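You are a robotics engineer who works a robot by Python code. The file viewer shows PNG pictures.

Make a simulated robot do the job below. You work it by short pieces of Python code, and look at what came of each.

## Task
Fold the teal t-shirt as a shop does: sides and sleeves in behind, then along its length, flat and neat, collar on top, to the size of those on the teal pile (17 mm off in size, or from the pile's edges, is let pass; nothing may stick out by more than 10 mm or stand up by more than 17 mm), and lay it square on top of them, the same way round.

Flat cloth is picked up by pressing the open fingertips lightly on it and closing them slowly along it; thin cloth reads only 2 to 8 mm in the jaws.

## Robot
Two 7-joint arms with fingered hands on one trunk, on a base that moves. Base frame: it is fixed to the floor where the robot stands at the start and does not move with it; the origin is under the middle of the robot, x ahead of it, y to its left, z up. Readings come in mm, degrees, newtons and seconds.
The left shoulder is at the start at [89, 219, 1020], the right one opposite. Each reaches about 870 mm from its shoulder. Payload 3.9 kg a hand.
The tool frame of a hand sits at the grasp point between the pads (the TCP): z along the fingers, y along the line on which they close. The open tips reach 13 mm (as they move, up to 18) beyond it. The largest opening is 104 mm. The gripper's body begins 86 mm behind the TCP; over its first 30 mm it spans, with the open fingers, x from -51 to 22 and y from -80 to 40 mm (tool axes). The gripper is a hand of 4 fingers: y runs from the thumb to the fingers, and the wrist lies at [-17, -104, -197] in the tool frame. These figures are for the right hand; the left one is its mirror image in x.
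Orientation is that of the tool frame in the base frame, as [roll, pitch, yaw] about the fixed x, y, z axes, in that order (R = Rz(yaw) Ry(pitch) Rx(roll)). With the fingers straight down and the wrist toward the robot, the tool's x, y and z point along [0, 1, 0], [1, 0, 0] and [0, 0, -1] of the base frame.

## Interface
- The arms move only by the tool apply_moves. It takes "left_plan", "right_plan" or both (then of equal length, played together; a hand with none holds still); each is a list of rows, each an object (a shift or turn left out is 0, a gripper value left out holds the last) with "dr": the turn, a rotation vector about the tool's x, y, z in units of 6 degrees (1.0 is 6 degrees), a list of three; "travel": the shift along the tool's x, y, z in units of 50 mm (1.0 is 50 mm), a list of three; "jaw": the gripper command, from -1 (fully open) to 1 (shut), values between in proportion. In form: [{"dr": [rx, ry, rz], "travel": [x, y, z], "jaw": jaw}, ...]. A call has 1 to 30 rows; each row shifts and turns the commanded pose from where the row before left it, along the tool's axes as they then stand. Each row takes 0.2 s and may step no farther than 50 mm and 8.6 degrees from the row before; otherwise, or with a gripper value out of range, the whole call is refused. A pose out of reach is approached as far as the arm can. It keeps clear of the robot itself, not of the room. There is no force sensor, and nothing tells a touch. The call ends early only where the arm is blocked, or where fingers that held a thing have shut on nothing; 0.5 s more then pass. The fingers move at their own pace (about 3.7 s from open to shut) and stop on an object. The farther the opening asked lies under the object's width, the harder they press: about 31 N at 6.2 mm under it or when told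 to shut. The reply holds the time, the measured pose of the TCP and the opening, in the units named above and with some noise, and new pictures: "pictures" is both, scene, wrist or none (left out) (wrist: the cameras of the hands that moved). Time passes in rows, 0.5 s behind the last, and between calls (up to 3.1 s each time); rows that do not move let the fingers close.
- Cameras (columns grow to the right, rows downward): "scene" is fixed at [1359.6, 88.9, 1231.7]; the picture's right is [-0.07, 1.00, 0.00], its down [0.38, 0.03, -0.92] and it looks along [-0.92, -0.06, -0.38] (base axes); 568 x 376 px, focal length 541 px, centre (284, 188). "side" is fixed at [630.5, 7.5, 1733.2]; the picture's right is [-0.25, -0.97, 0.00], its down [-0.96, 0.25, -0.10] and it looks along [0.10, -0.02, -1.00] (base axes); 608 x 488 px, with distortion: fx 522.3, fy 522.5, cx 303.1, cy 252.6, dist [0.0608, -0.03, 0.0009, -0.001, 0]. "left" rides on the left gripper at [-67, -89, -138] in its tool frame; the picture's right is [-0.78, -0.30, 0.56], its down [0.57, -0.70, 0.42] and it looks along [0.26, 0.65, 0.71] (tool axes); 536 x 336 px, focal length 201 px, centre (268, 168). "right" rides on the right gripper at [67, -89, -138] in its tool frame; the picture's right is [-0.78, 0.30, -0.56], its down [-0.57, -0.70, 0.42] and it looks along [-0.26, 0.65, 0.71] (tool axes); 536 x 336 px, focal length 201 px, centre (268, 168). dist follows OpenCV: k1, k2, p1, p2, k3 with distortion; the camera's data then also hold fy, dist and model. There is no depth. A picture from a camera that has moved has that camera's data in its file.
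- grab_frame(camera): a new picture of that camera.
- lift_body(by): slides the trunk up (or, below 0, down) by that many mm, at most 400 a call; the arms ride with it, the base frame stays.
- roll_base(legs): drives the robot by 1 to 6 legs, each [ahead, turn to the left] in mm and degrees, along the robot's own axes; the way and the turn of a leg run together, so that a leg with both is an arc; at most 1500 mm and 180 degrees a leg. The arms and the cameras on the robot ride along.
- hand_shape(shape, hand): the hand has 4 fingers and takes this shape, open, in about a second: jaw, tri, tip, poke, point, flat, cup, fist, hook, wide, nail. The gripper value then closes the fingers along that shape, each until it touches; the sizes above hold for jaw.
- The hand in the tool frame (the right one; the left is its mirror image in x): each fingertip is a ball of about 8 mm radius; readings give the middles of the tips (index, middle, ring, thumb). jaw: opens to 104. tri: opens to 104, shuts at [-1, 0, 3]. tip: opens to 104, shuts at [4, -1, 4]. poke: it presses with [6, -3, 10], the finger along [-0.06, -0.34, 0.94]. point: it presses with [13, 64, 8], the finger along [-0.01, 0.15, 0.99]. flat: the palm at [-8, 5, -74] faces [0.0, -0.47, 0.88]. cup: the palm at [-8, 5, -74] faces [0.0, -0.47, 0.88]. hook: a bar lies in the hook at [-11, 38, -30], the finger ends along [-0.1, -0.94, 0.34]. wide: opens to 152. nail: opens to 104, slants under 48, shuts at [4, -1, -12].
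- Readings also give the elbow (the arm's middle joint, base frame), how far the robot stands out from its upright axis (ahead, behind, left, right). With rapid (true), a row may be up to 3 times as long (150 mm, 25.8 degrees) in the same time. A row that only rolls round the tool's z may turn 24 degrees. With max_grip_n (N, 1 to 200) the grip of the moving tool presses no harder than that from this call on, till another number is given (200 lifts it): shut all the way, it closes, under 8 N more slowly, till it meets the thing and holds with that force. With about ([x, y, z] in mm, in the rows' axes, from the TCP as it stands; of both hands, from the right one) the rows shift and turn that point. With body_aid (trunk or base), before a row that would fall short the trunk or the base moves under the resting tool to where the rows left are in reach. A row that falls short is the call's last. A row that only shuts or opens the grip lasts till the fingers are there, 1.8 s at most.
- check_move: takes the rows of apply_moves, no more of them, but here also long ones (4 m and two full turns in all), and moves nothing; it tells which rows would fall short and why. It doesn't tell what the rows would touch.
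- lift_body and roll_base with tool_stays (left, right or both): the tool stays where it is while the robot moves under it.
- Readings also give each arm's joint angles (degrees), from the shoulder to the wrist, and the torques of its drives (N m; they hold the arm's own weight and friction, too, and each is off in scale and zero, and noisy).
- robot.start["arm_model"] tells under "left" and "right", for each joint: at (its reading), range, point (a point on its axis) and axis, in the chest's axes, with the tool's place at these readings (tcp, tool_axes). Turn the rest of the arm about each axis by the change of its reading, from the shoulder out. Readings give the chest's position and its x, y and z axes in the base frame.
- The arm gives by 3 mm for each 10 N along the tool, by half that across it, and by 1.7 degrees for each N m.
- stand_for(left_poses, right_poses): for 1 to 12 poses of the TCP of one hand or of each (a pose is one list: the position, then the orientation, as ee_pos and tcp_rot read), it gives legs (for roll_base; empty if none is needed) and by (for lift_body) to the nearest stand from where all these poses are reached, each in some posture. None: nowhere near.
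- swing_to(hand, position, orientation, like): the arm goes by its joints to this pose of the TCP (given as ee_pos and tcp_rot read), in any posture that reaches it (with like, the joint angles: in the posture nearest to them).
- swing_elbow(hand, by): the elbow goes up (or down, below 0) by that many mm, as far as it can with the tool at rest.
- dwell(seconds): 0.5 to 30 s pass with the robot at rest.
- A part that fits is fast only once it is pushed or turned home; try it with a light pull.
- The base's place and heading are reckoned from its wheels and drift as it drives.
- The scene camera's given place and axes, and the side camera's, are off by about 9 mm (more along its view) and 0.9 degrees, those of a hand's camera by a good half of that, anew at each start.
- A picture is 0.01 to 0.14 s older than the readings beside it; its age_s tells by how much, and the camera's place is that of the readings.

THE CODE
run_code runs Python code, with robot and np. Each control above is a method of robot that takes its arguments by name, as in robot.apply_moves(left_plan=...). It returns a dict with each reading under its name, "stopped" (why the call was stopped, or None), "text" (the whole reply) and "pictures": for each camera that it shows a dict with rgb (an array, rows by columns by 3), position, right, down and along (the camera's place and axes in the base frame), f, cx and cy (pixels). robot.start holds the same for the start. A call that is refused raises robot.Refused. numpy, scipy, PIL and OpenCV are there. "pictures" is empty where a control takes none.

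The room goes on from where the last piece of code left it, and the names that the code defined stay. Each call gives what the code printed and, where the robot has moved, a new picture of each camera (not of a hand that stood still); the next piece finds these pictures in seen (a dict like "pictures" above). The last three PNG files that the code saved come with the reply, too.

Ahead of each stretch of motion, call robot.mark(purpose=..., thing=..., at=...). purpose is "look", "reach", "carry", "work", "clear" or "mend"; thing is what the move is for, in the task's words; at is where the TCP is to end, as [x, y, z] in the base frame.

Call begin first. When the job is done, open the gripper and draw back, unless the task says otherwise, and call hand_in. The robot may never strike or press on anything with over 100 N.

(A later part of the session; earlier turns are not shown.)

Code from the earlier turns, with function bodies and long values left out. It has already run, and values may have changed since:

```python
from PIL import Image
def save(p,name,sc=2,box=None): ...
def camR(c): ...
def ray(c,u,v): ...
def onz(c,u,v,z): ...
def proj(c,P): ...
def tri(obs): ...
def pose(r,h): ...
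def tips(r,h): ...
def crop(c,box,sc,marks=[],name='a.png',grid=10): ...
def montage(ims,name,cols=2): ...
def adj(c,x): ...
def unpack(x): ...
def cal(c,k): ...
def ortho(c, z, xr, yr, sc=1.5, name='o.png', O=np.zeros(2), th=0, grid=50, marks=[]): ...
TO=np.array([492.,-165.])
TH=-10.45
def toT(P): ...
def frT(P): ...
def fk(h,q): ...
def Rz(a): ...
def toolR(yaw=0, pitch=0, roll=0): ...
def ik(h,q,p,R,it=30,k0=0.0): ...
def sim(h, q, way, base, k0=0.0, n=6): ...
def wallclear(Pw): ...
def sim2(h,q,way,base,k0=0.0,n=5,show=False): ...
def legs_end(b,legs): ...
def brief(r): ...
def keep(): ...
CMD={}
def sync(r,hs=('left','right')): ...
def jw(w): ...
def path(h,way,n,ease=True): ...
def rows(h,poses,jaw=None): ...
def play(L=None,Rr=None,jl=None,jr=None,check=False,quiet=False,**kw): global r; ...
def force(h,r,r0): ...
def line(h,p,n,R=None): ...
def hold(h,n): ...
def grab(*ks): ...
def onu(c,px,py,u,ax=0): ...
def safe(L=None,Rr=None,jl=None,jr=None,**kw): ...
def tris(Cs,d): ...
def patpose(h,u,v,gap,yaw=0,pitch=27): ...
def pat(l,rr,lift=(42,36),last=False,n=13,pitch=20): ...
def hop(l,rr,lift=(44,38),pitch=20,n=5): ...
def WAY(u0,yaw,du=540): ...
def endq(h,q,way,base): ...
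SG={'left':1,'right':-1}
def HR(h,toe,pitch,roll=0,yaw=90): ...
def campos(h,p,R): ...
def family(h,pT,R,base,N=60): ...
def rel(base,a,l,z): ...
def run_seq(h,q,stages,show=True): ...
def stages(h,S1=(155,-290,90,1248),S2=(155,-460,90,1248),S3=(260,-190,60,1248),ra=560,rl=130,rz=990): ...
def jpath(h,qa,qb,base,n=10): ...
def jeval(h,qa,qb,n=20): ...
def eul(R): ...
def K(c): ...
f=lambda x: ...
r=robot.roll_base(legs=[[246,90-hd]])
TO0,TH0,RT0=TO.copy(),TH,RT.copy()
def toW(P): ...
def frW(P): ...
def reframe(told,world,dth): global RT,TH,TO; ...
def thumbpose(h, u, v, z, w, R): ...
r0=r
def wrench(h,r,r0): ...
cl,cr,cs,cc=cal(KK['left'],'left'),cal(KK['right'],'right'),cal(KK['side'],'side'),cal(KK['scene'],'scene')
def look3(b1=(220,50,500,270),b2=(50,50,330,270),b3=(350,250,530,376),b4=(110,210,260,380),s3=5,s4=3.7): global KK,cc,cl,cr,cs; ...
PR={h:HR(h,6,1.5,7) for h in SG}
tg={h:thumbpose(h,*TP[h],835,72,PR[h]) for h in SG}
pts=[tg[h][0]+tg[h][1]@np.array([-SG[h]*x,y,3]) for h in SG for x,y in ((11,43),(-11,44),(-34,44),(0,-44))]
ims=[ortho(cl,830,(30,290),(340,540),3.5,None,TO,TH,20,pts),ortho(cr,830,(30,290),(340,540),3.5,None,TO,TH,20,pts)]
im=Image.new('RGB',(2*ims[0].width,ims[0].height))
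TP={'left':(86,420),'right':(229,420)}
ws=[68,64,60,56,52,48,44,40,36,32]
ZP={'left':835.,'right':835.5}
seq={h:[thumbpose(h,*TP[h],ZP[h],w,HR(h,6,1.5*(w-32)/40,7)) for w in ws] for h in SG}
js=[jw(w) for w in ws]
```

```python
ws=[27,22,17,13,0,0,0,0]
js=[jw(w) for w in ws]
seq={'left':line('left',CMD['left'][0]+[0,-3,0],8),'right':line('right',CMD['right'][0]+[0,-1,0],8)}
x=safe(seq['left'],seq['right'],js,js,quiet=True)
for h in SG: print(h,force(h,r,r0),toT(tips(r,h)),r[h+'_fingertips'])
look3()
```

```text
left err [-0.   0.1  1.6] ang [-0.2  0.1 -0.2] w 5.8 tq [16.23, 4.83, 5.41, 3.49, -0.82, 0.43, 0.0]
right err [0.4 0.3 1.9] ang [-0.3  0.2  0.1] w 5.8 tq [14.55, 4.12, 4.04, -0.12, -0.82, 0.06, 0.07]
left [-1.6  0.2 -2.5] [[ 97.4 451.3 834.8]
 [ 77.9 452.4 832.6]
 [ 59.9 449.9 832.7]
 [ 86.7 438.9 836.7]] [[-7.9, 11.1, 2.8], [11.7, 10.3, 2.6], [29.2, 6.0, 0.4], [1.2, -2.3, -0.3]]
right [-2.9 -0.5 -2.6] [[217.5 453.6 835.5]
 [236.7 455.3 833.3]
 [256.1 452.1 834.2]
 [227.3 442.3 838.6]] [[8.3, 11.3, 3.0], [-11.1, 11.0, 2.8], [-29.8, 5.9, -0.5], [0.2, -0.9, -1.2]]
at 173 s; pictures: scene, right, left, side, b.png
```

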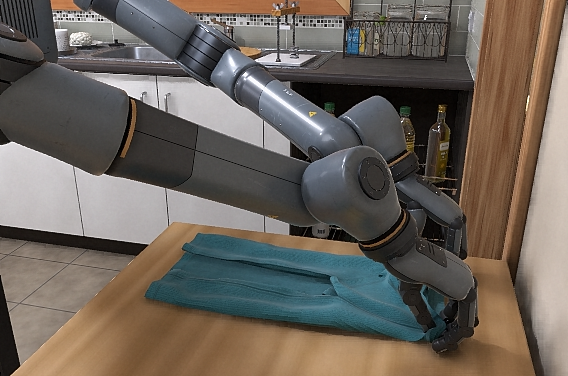

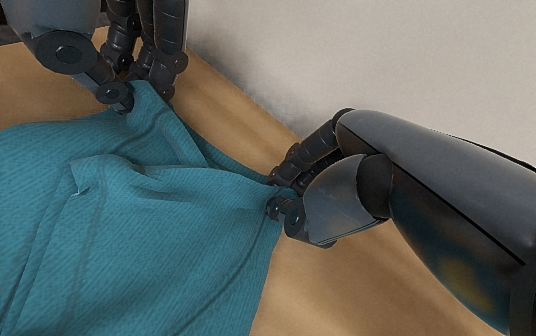

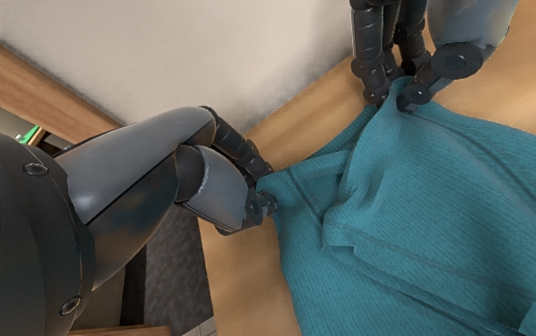

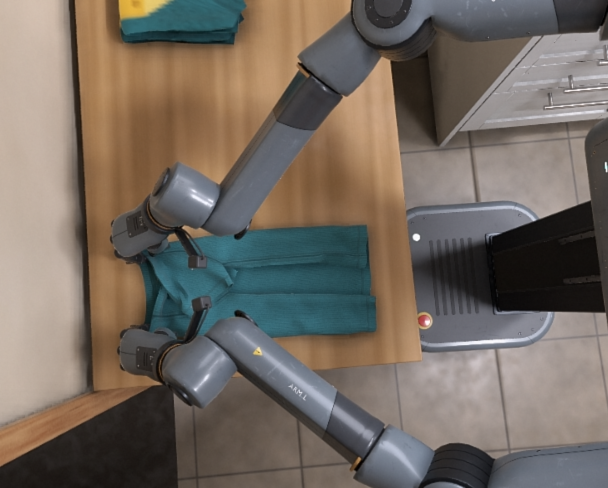

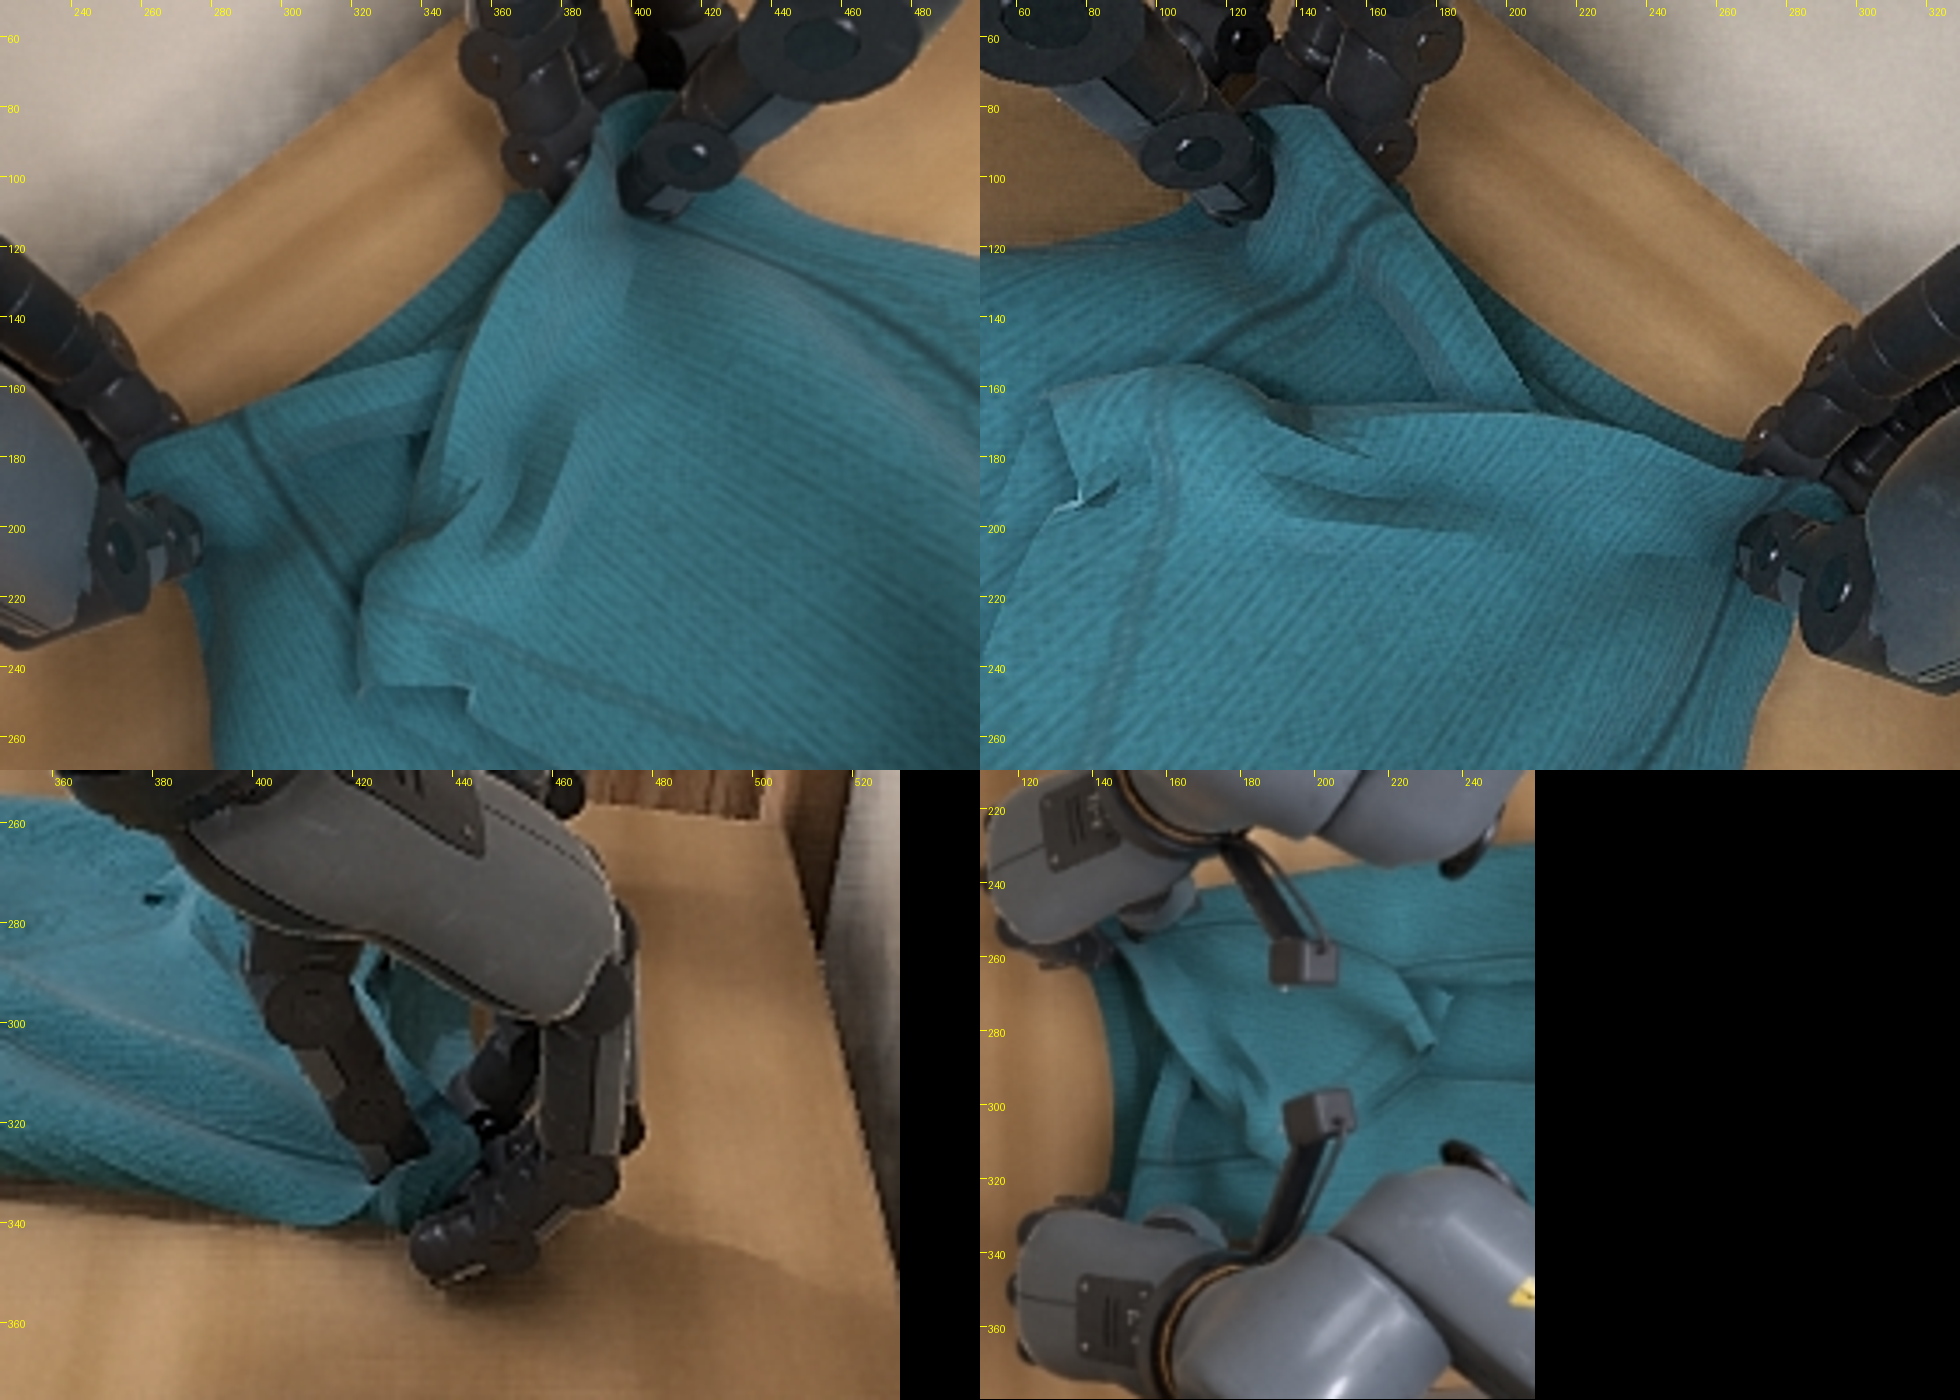

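```python
ortho(cs,828,(20,290),(0,540),2.2,'a.png',TO0,TH0,20)
UU={'left':85.5,'right':226.5}
def FP(h,v,z,pitch,roll=6,toe=7,du=0): return (np.array([UU[h]+du,v,z]),HR(h,toe,pitch,roll))
seq={h:path(h,[FP(h,436,862,0,7,6),FP(h,385,925,5),FP(h,305,992,14)],16) for h in SG}
robot.mark(purpose='work',thing='fold the teal t-shirt along its length',at=frT([155,116,850]).tolist())
x=safe(seq['left'],seq['right'],quiet=True)
for h in SG: print(h,r[h+'_fingertips'])
look3((130,0,536,336),(0,0,406,336),(120,100,440,376),(110,180,420,400),3,3)
```

```text
left err [-0.3 -0.3  1.2] ang [0.2 0.2 0.1] w 2.9 tq [11.75, 4.56, 7.75, 4.05, -1.33, 0.68, -0.05]
right err [-0.2 -0.3  0.1] ang [-0.  -0.1 -0. ] w 2.9 tq [11.66, 3.92, 7.06, 1.04, -1.53, 0.19, 0.16]
left [[-8.4, 9.4, 2.9], [11.4, 10.2, 3.9], [29.7, 3.9, 0.2], [1.3, -3.8, 1.2]]
right [[7.8, 9.1, 3.4], [-10.4, 10.1, 3.9], [-30.2, 3.9, 0.0], [-0.2, -3.2, -0.2]]
at 177 s; pictures: scene, right, left, side, a.png, b.png
```

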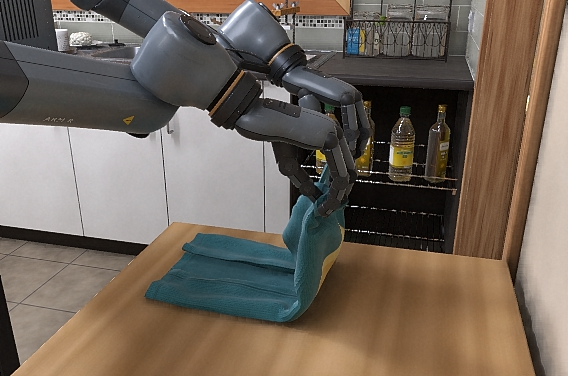

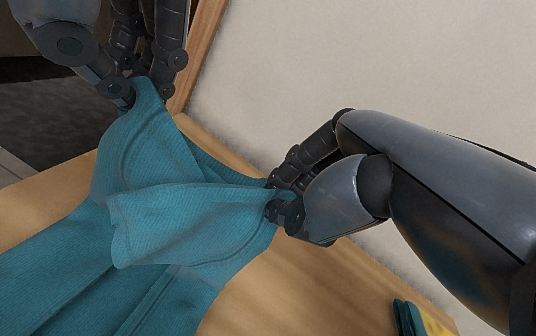

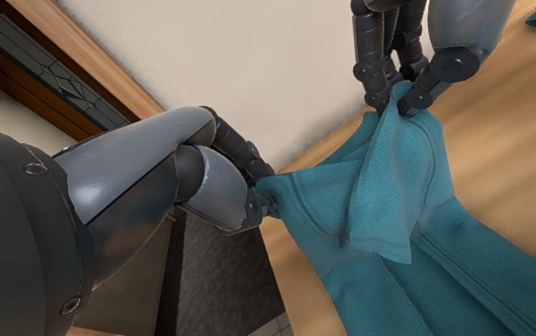

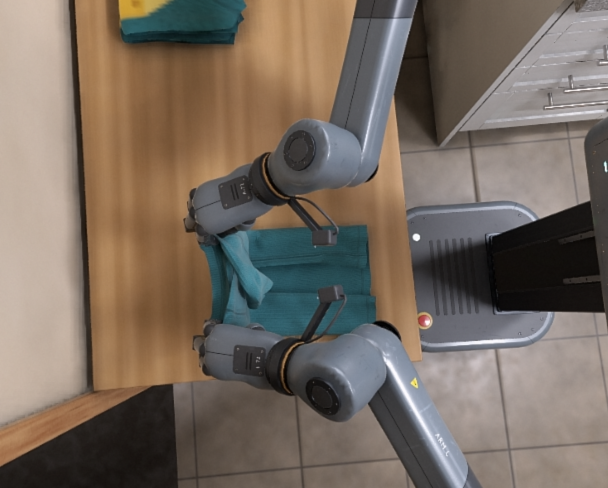

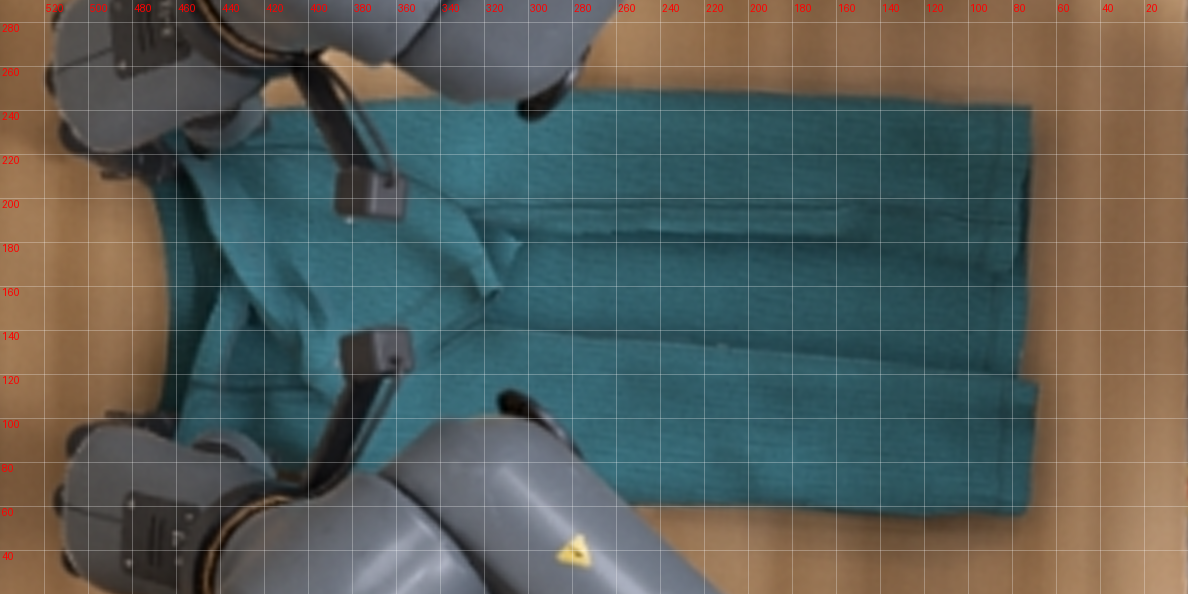

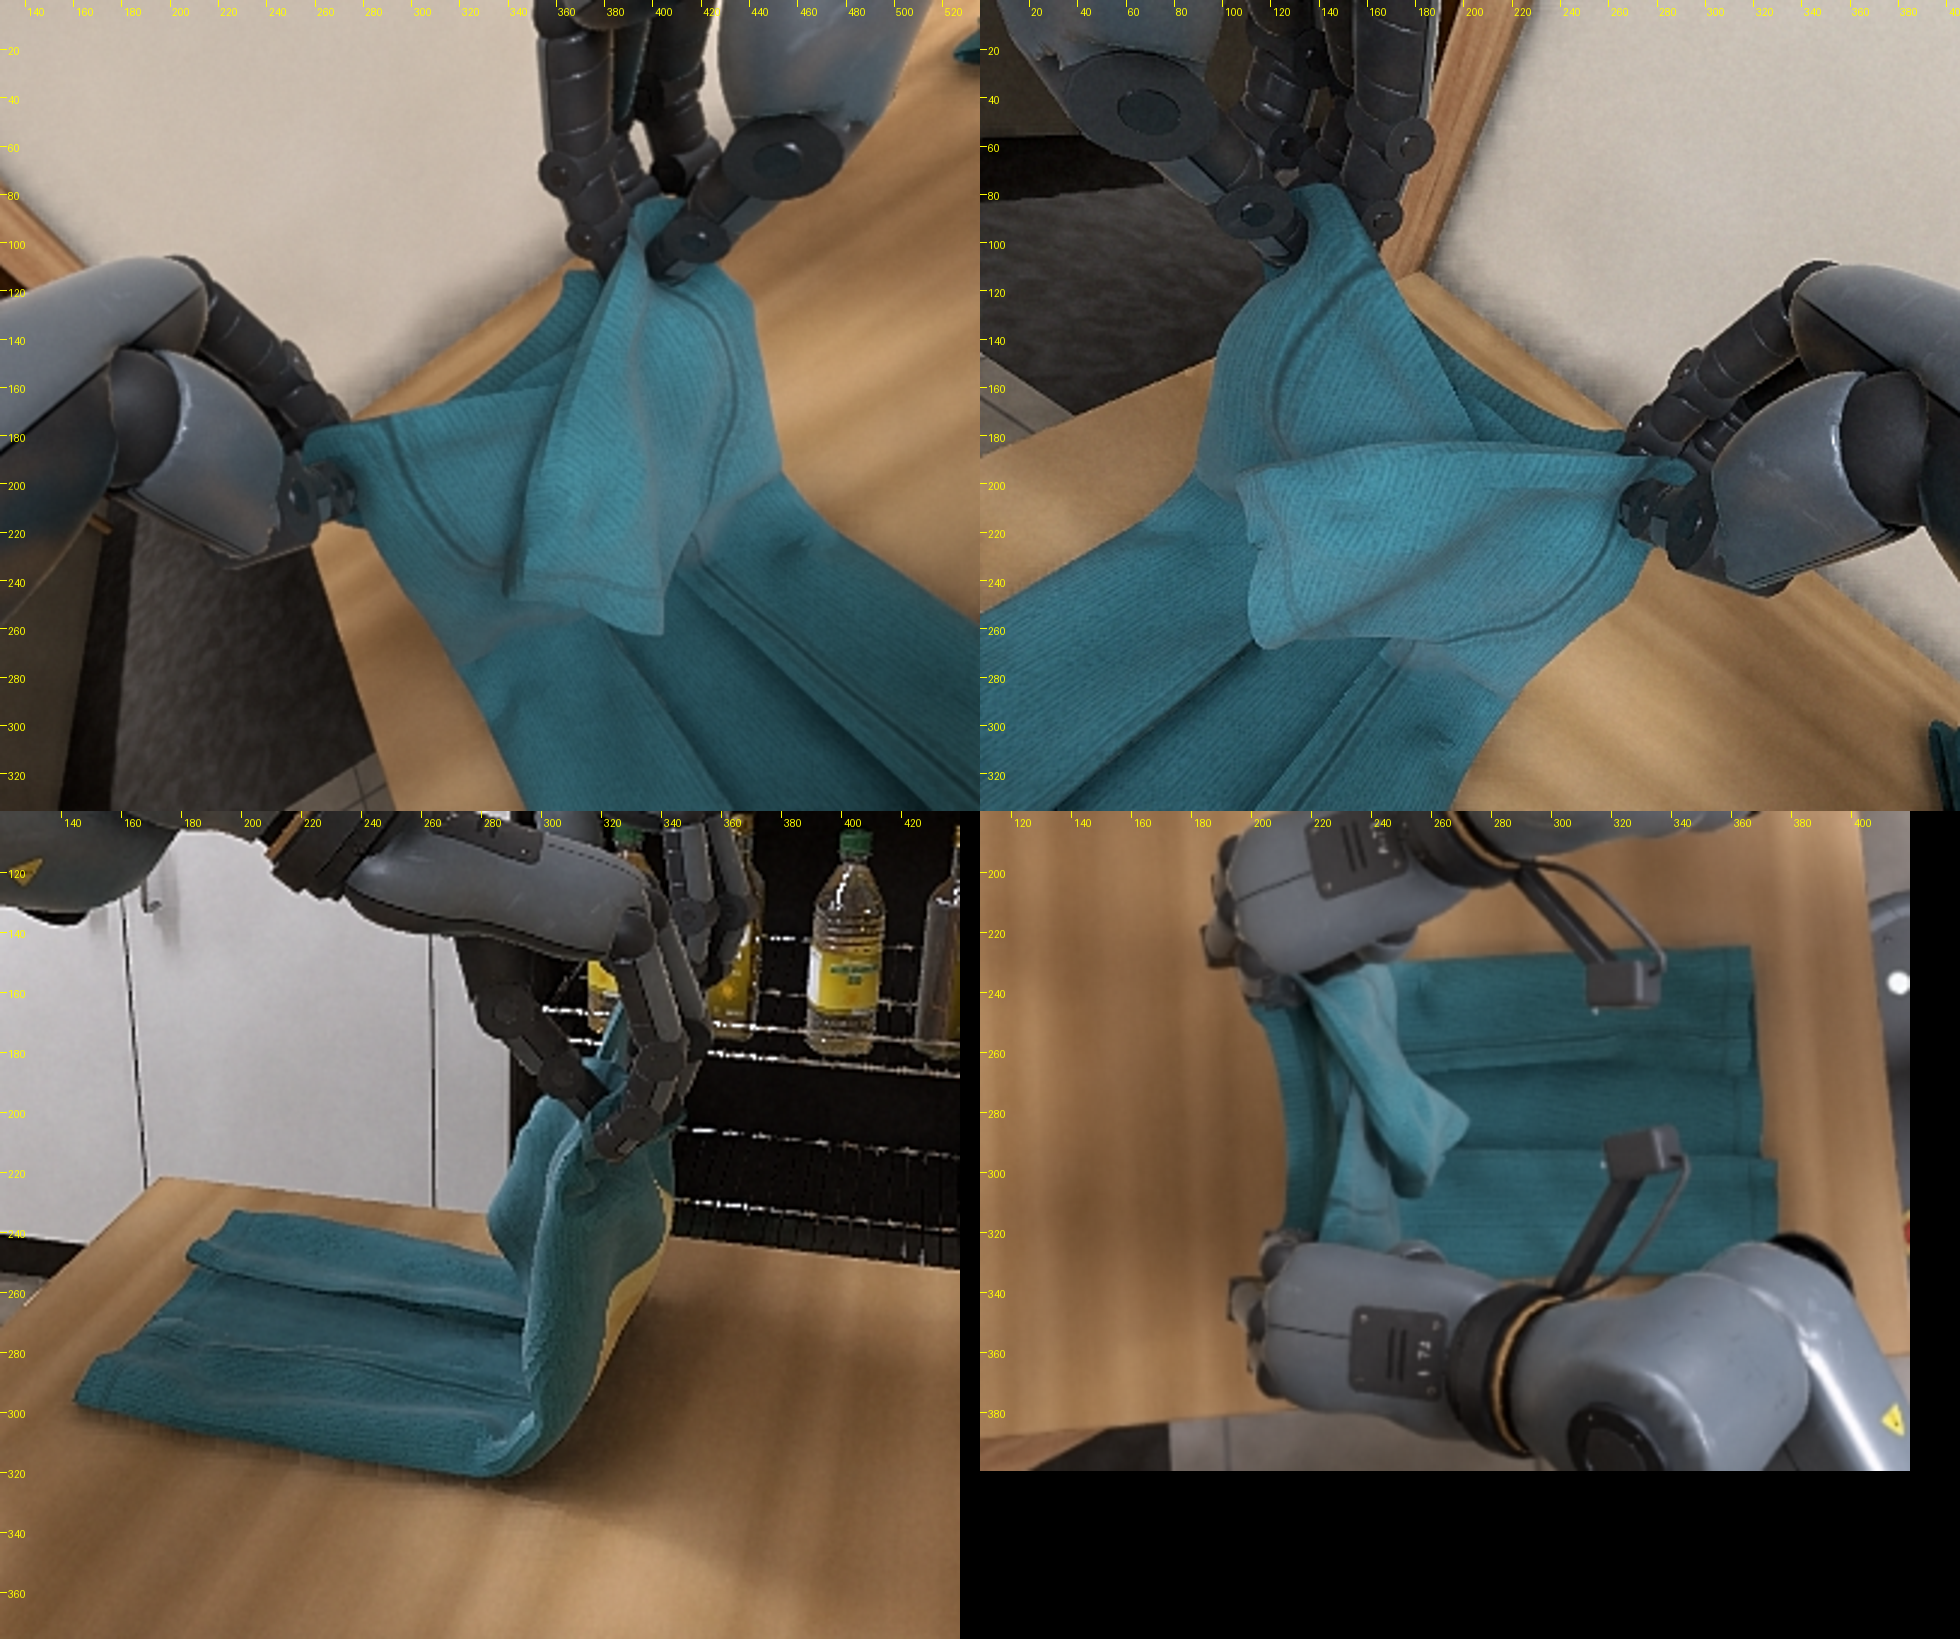

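```python
seq={h:path(h,[FP(h,240,985,22,du=-2),FP(h,175,945,30,5,8,du=-4),FP(h,128,882,36,4,8,du=-5.5)],16) for h in SG}
x=safe(seq['left'],seq['right'])
look3((130,0,536,336),(0,0,406,336),(90,150,380,376),(200,180,450,400),3.3,3.4)
ortho(cs,830,(20,290),(0,340),3,'a.png',TO0,TH0,20)
```

```text
t 180.9 stopped None
left T [ 80.7 128.2 882.1] rot [143.9, 3.1, 158.1] w 2.9 elbow [-273.6 -222.3 1045.9] q [-5.3, 51.5, -60.2, 121.5, -62.6, -51.3, 101.6]
right T [221.  127.1 881.9] rot [144.2, -3.2, 179.0] w 2.9 elbow [ 599.4  -94.6 1101. ] q [32.5, 56.6, -96.5, 121.7, -50.9, -71.8, 116.4]
base T [ 157. -295.] 88.75 chest [589.6, -478.5, 1246.7]
left err [0.7 0.2 0.1] ang [-0.   0.1  0.2] w 2.9 tq [2.92, 3.93, 2.97, 7.41, -0.78, 0.07, -0.02]
right err [-0.  -0.9 -0.1] ang [ 0.3  0.  -0.1] w 2.9 tq [5.75, 3.31, 3.39, 5.66, -1.25, -0.33, 0.13]
at 181 s; pictures: scene, right, left, side, b.png, a.png
```

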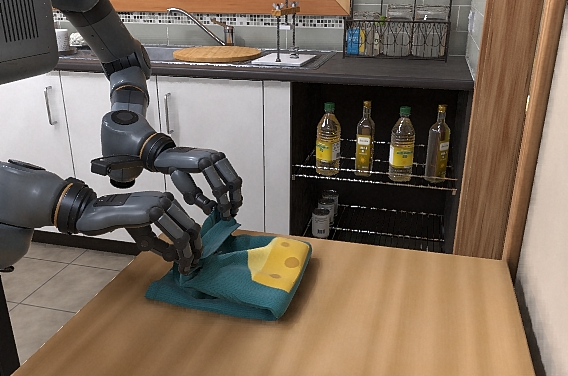

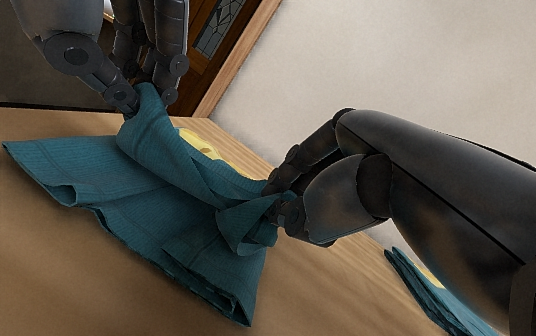

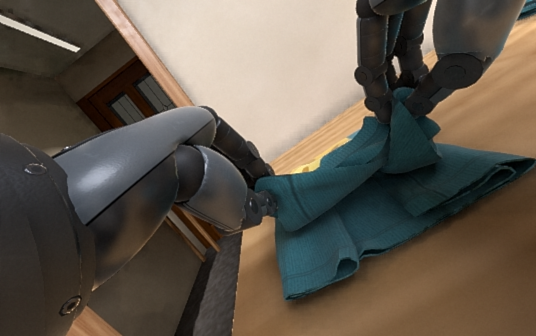

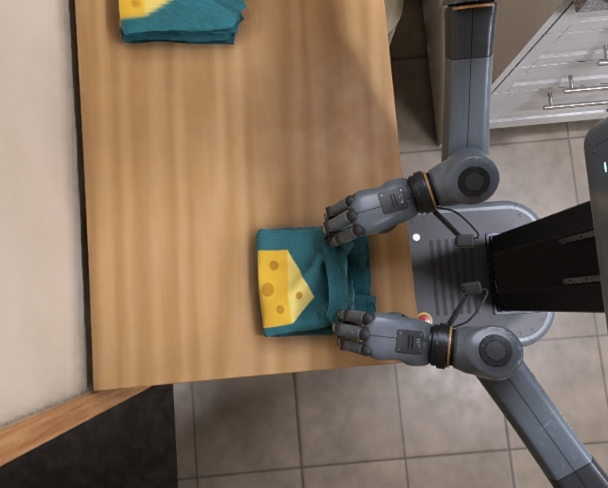

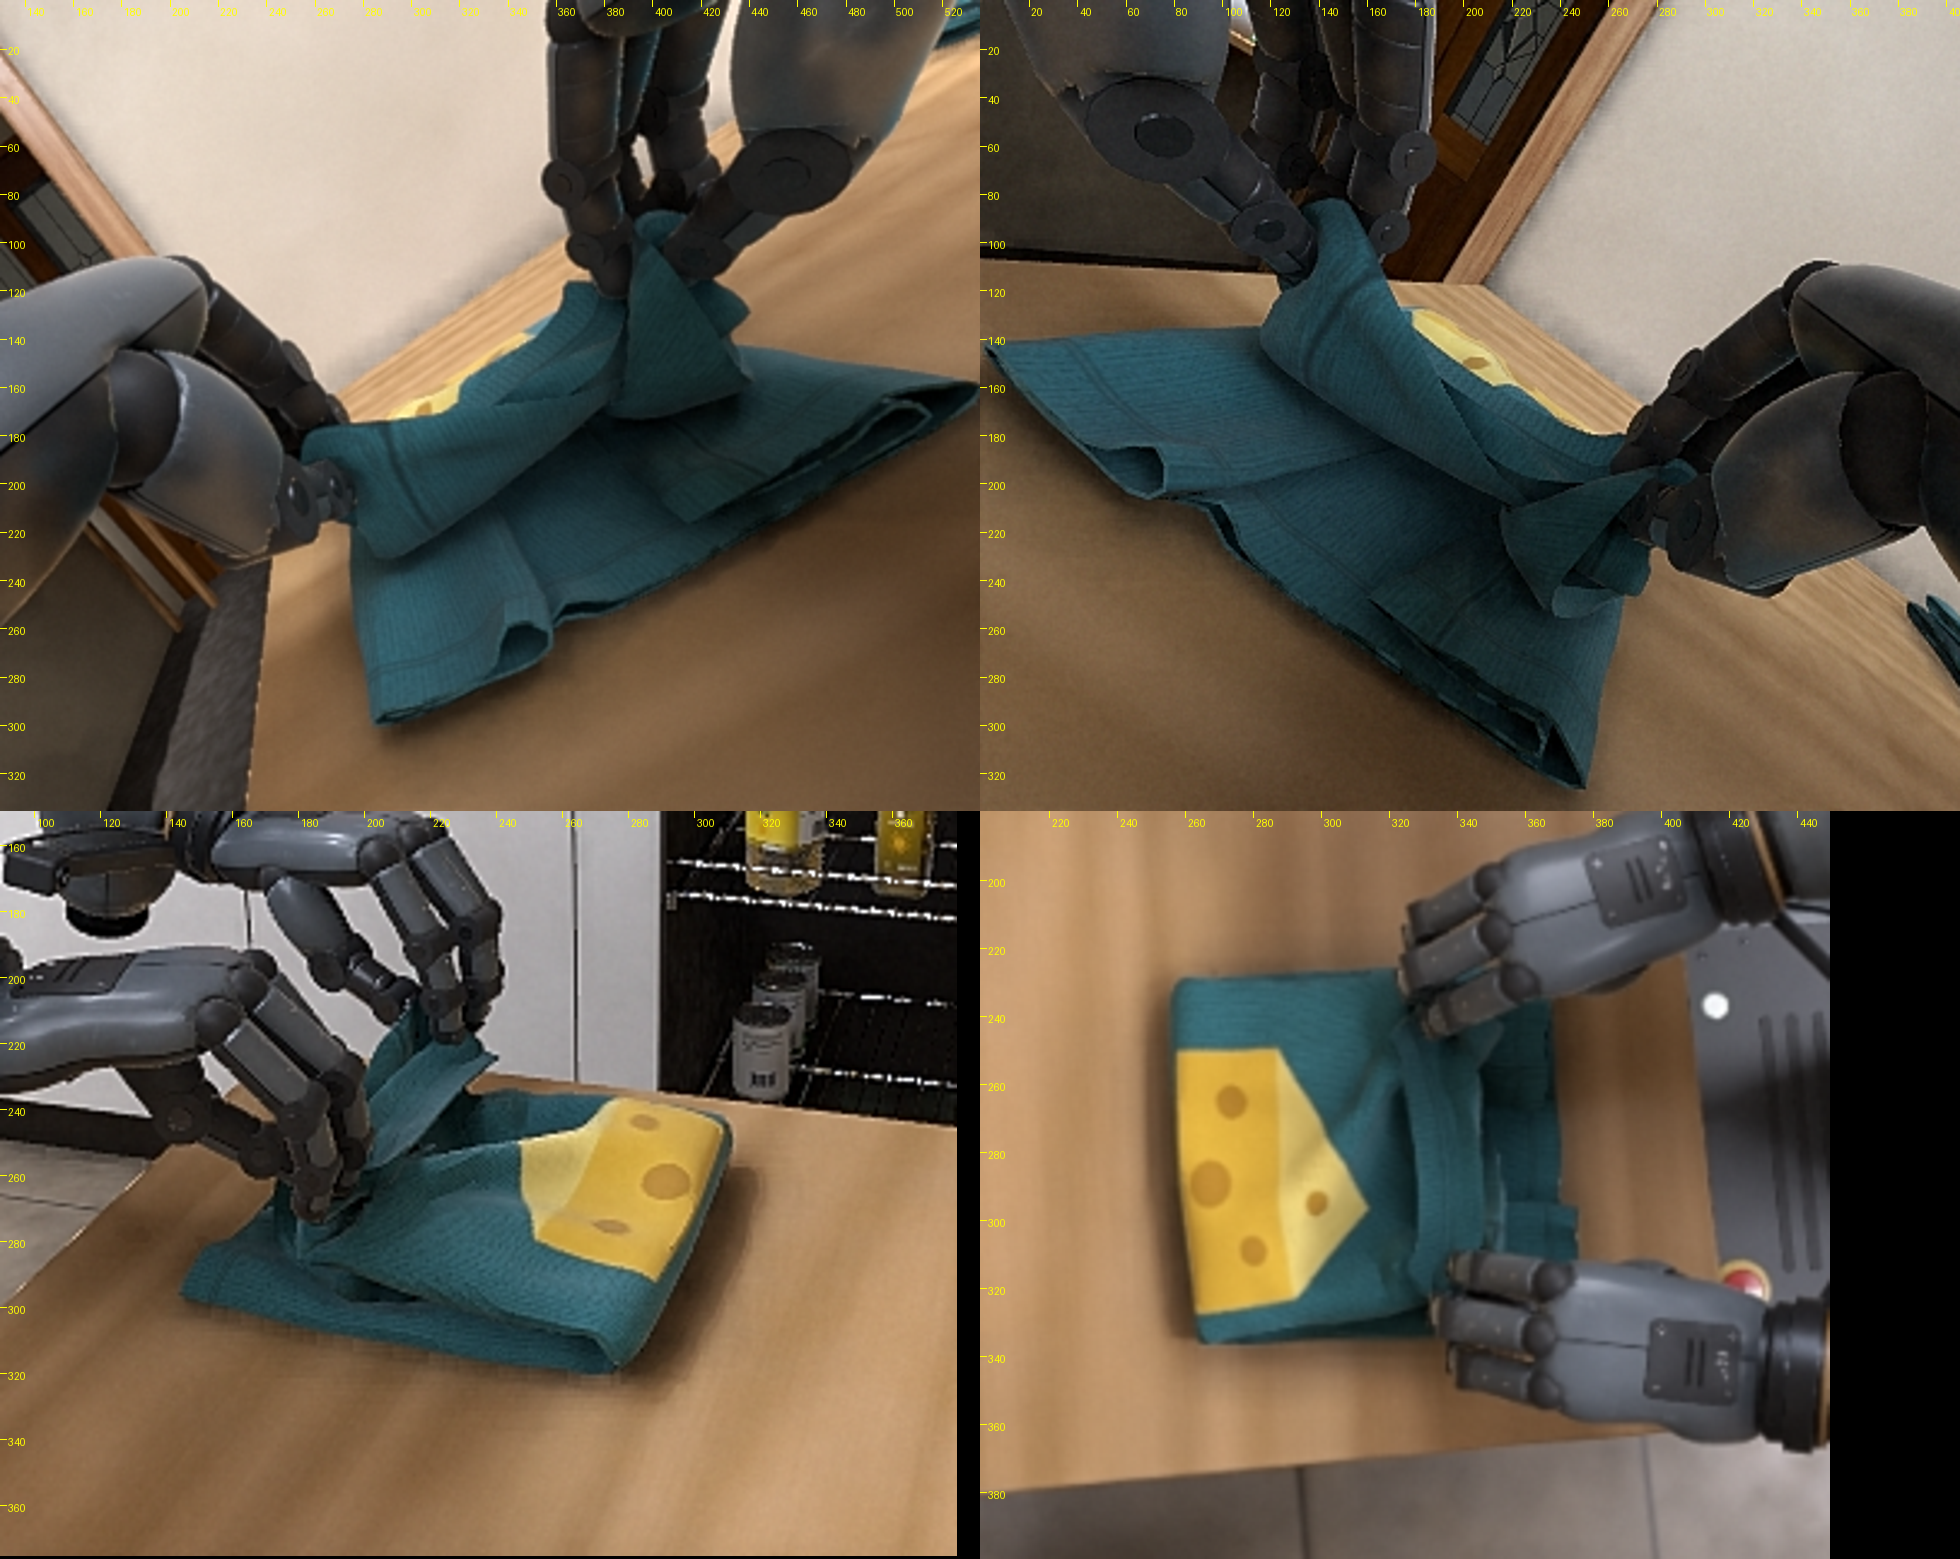

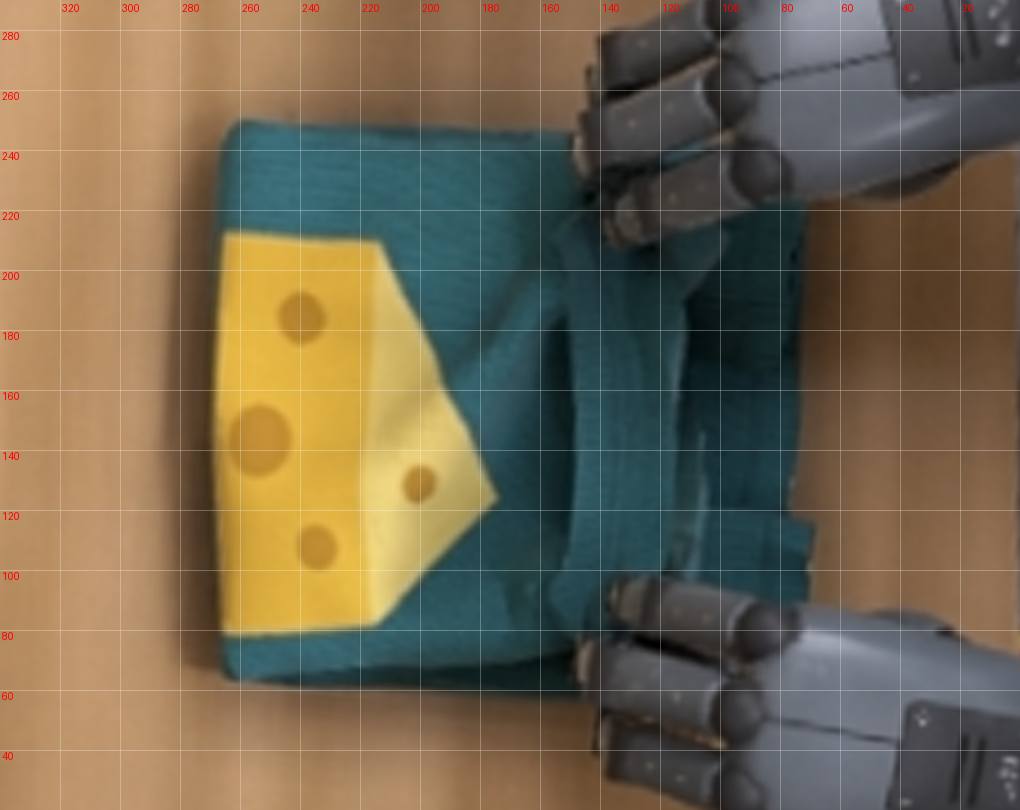

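```python
seq={h:path(h,[FP(h,114,864,38,3,9,du=-5.5),FP(h,109,853,38,3,9,du=-5.5)],5) for h in SG}
x=safe(seq['left'],seq['right'],quiet=True)
look3((130,0,536,336),(0,0,406,336),(90,150,380,376),(200,180,450,400),3.3,3.4)
ortho(cs,835,(20,290),(0,340),3,'a.png',TO0,TH0,20)
```

```text
left err [-0.  -0.4  0. ] ang [ 0.3 -0.   0.1] w 2.9 tq [1.84, 3.73, 2.54, 7.24, -0.63, -0.19, -0.04]
right err [ 0.3 -0.6  0.2] ang [ 0.1  0.2 -0.1] w 2.9 tq [5.33, 3.79, 2.56, 5.35, -1.02, -0.31, 0.14]
at 183 s; pictures: scene, right, left, side, b.png, a.png
```

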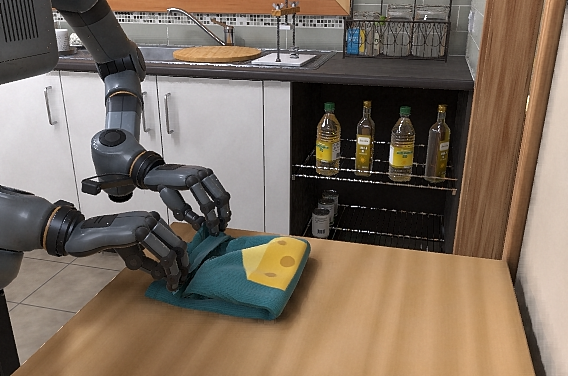

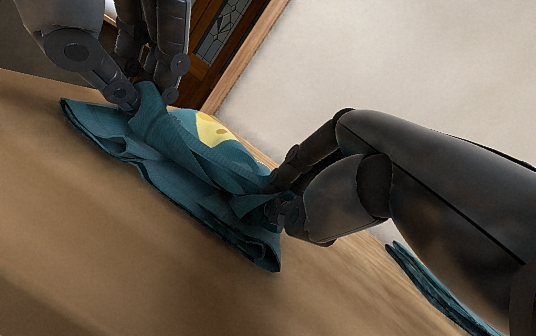

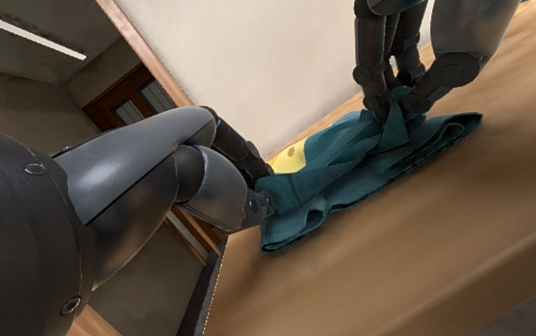

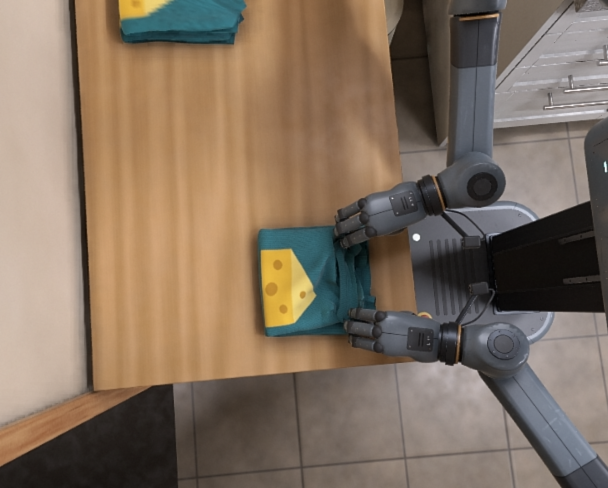

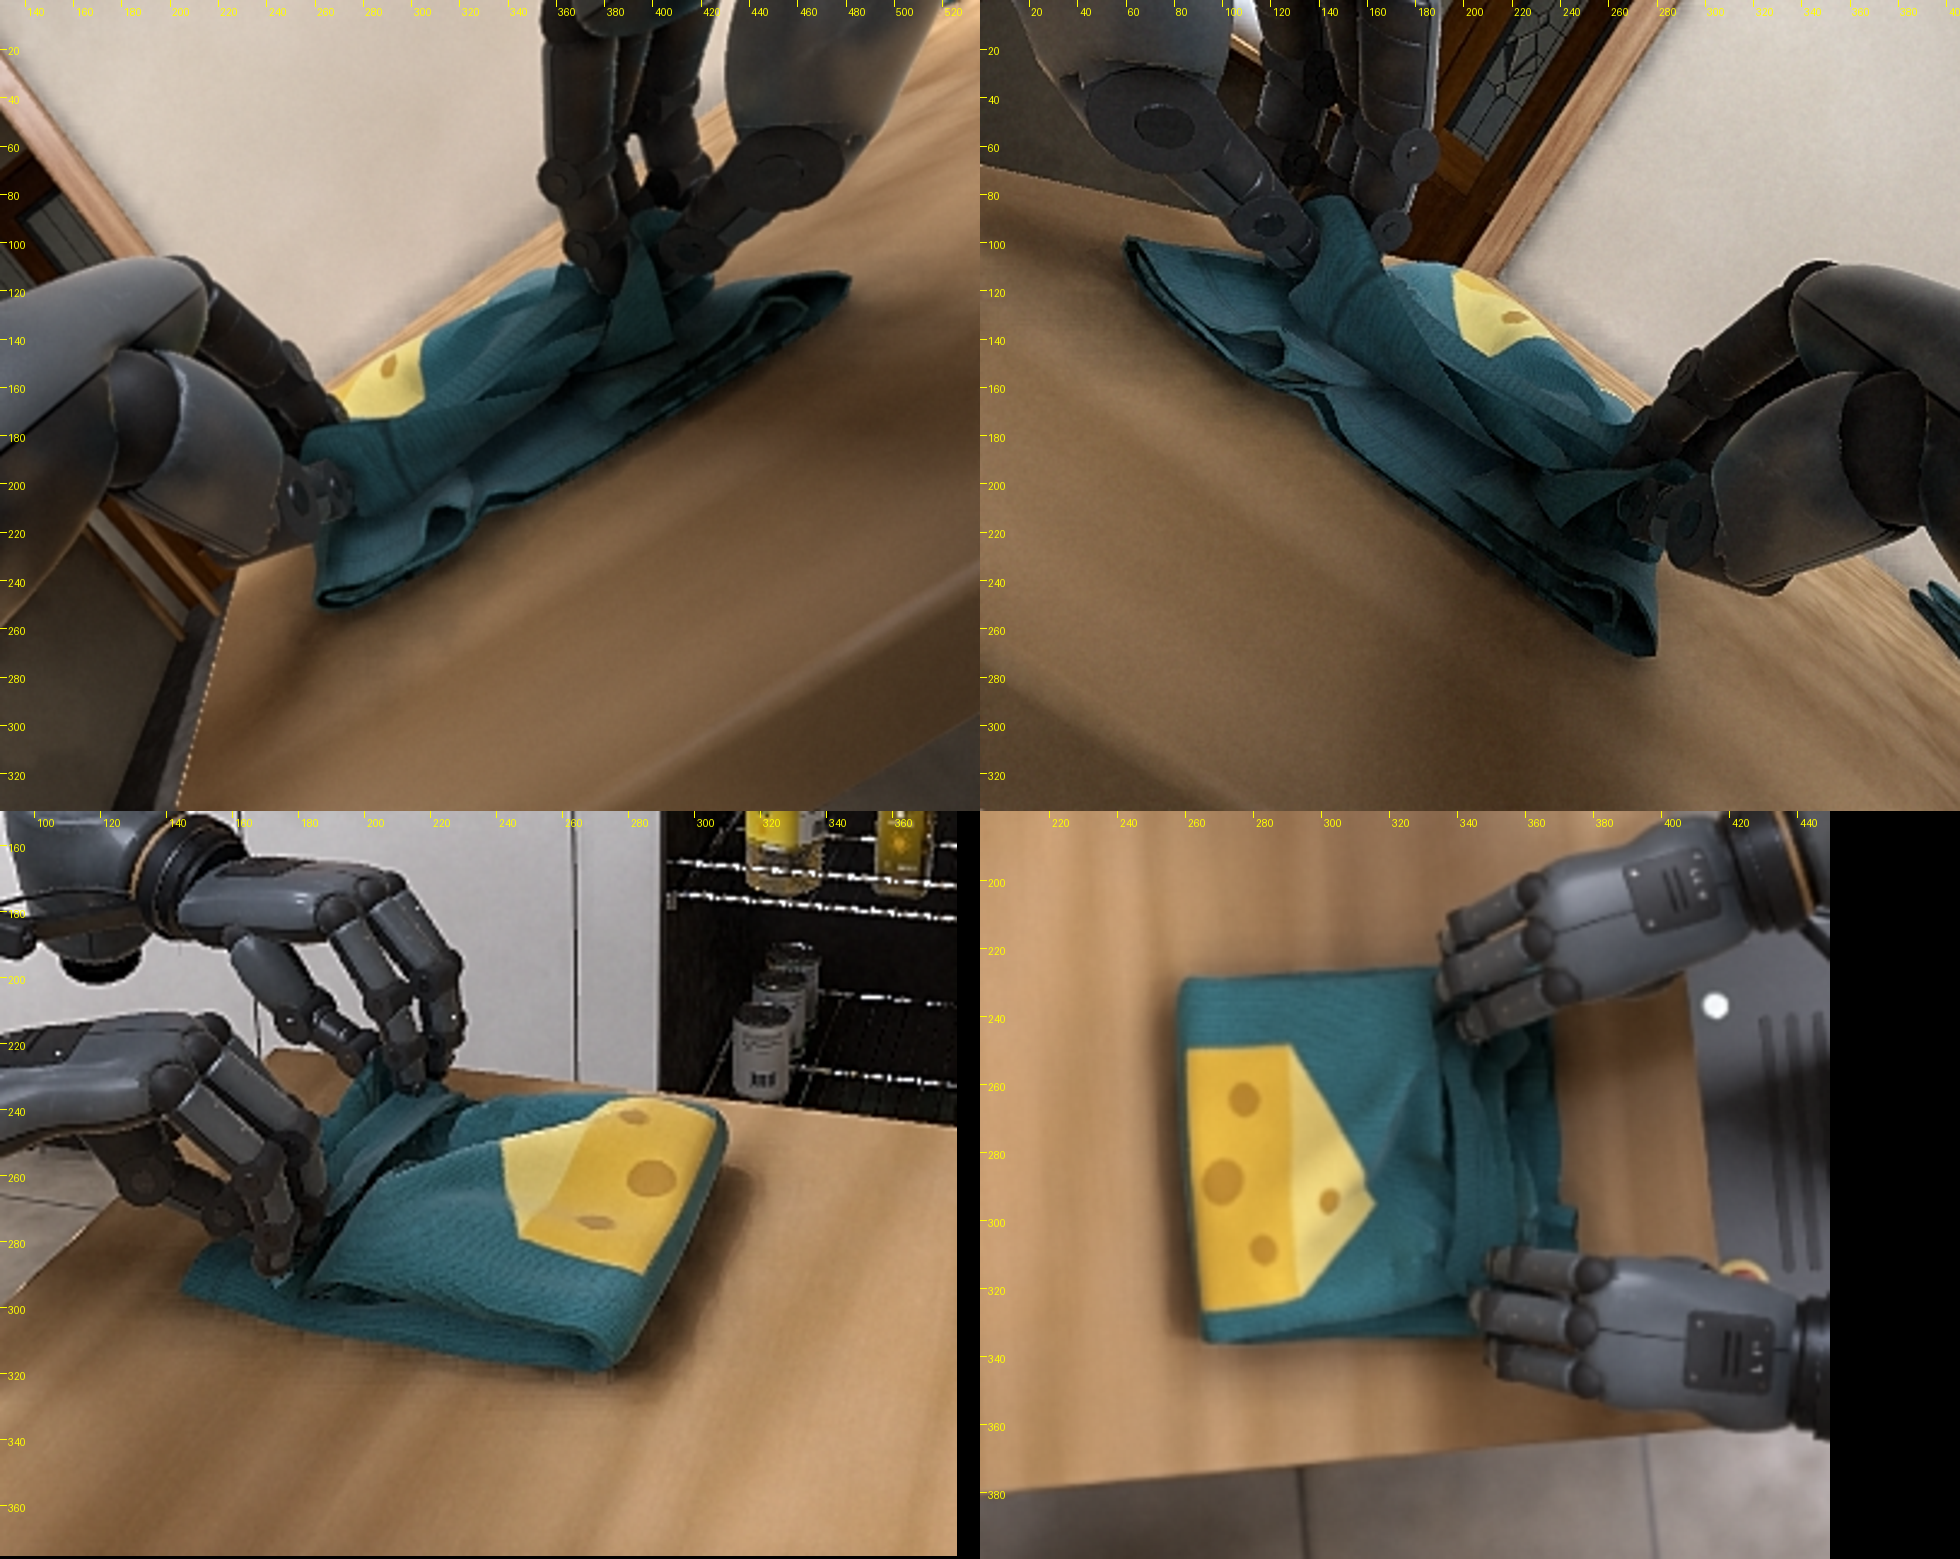

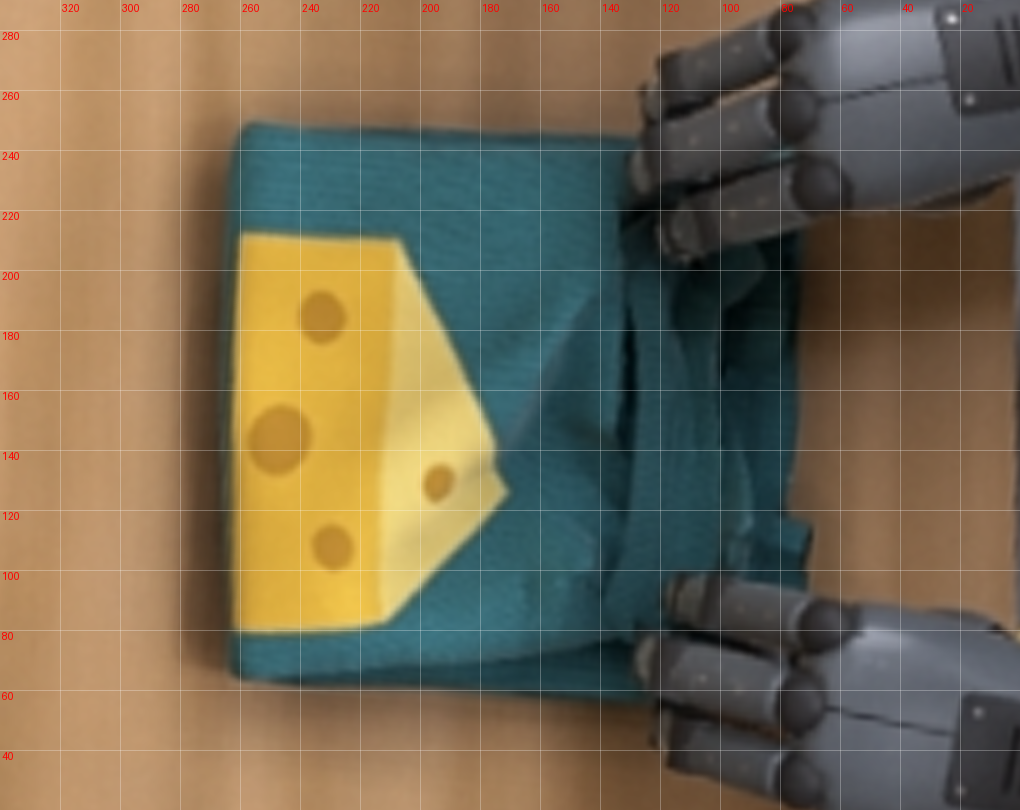

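```python
a=crop(cc,(135,215,325,330),6.5,[],None,10); b=crop(cs,(250,215,390,345),5.7,[],None,10)
im=Image.new('RGB',(2040,750)); im.paste(a,(0,0)); im.paste(b,(1240,0)); im.save('a.png')
for n,(p,q) in {'big':((287,260.7),(270.7,288)),'far':((269.5,274),(277,264)),'near':((281.5,242),(282.7,308.3)),'cornerfar':((246.7,278.3),(290.7,247.7))}.items():
    P,e=tri([(cc,*p),(cs,*q)]); print(n,toW(P),e)
```

```text
big [143.7 246.2 855.7] [array([-0.,  0.]), array([-0.,  0.])]
far [183.4 232.1 854.7] [array([ 0.2, -0. ]), array([ 0.2, -0.1])]
near [108.1 228.6 865.2] [array([-0.1,  0. ]), array([-0.1,  0. ])]
cornerfar [208.4 207.3 858.6] [array([-0.3,  0. ]), array([-0.2,  0.1])]
at 183 s; pictures: none, as the robot has not moved
```

```python
robot.mark(purpose='clear',thing='collar of the teal t-shirt',at=frT([155,110,862]).tolist())
seq={h:path(h,[FP(h,113,863,36,3,9,du=-5.5)],7) for h in SG}
x=safe(seq['left'],seq['right'],jw(34),jw(34),quiet=True)
look3((130,0,536,336),(0,0,406,336),(90,150,380,376),(200,180,450,400),3.3,3.4)
```

```text
left err [-0.2  0.3  0.1] ang [ 0.  -0.2  0. ] w 35.6 tq [2.41, 4.28, 2.6, 7.63, -0.77, 0.01, -0.01]
right err [-0.1 -0.  -0.4] ang [ 0.   0.  -0.2] w 34.9 tq [5.74, 3.63, 3.2, 5.83, -1.31, -0.37, 0.15]
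at 185 s; pictures: scene, right, left, side, b.png
```

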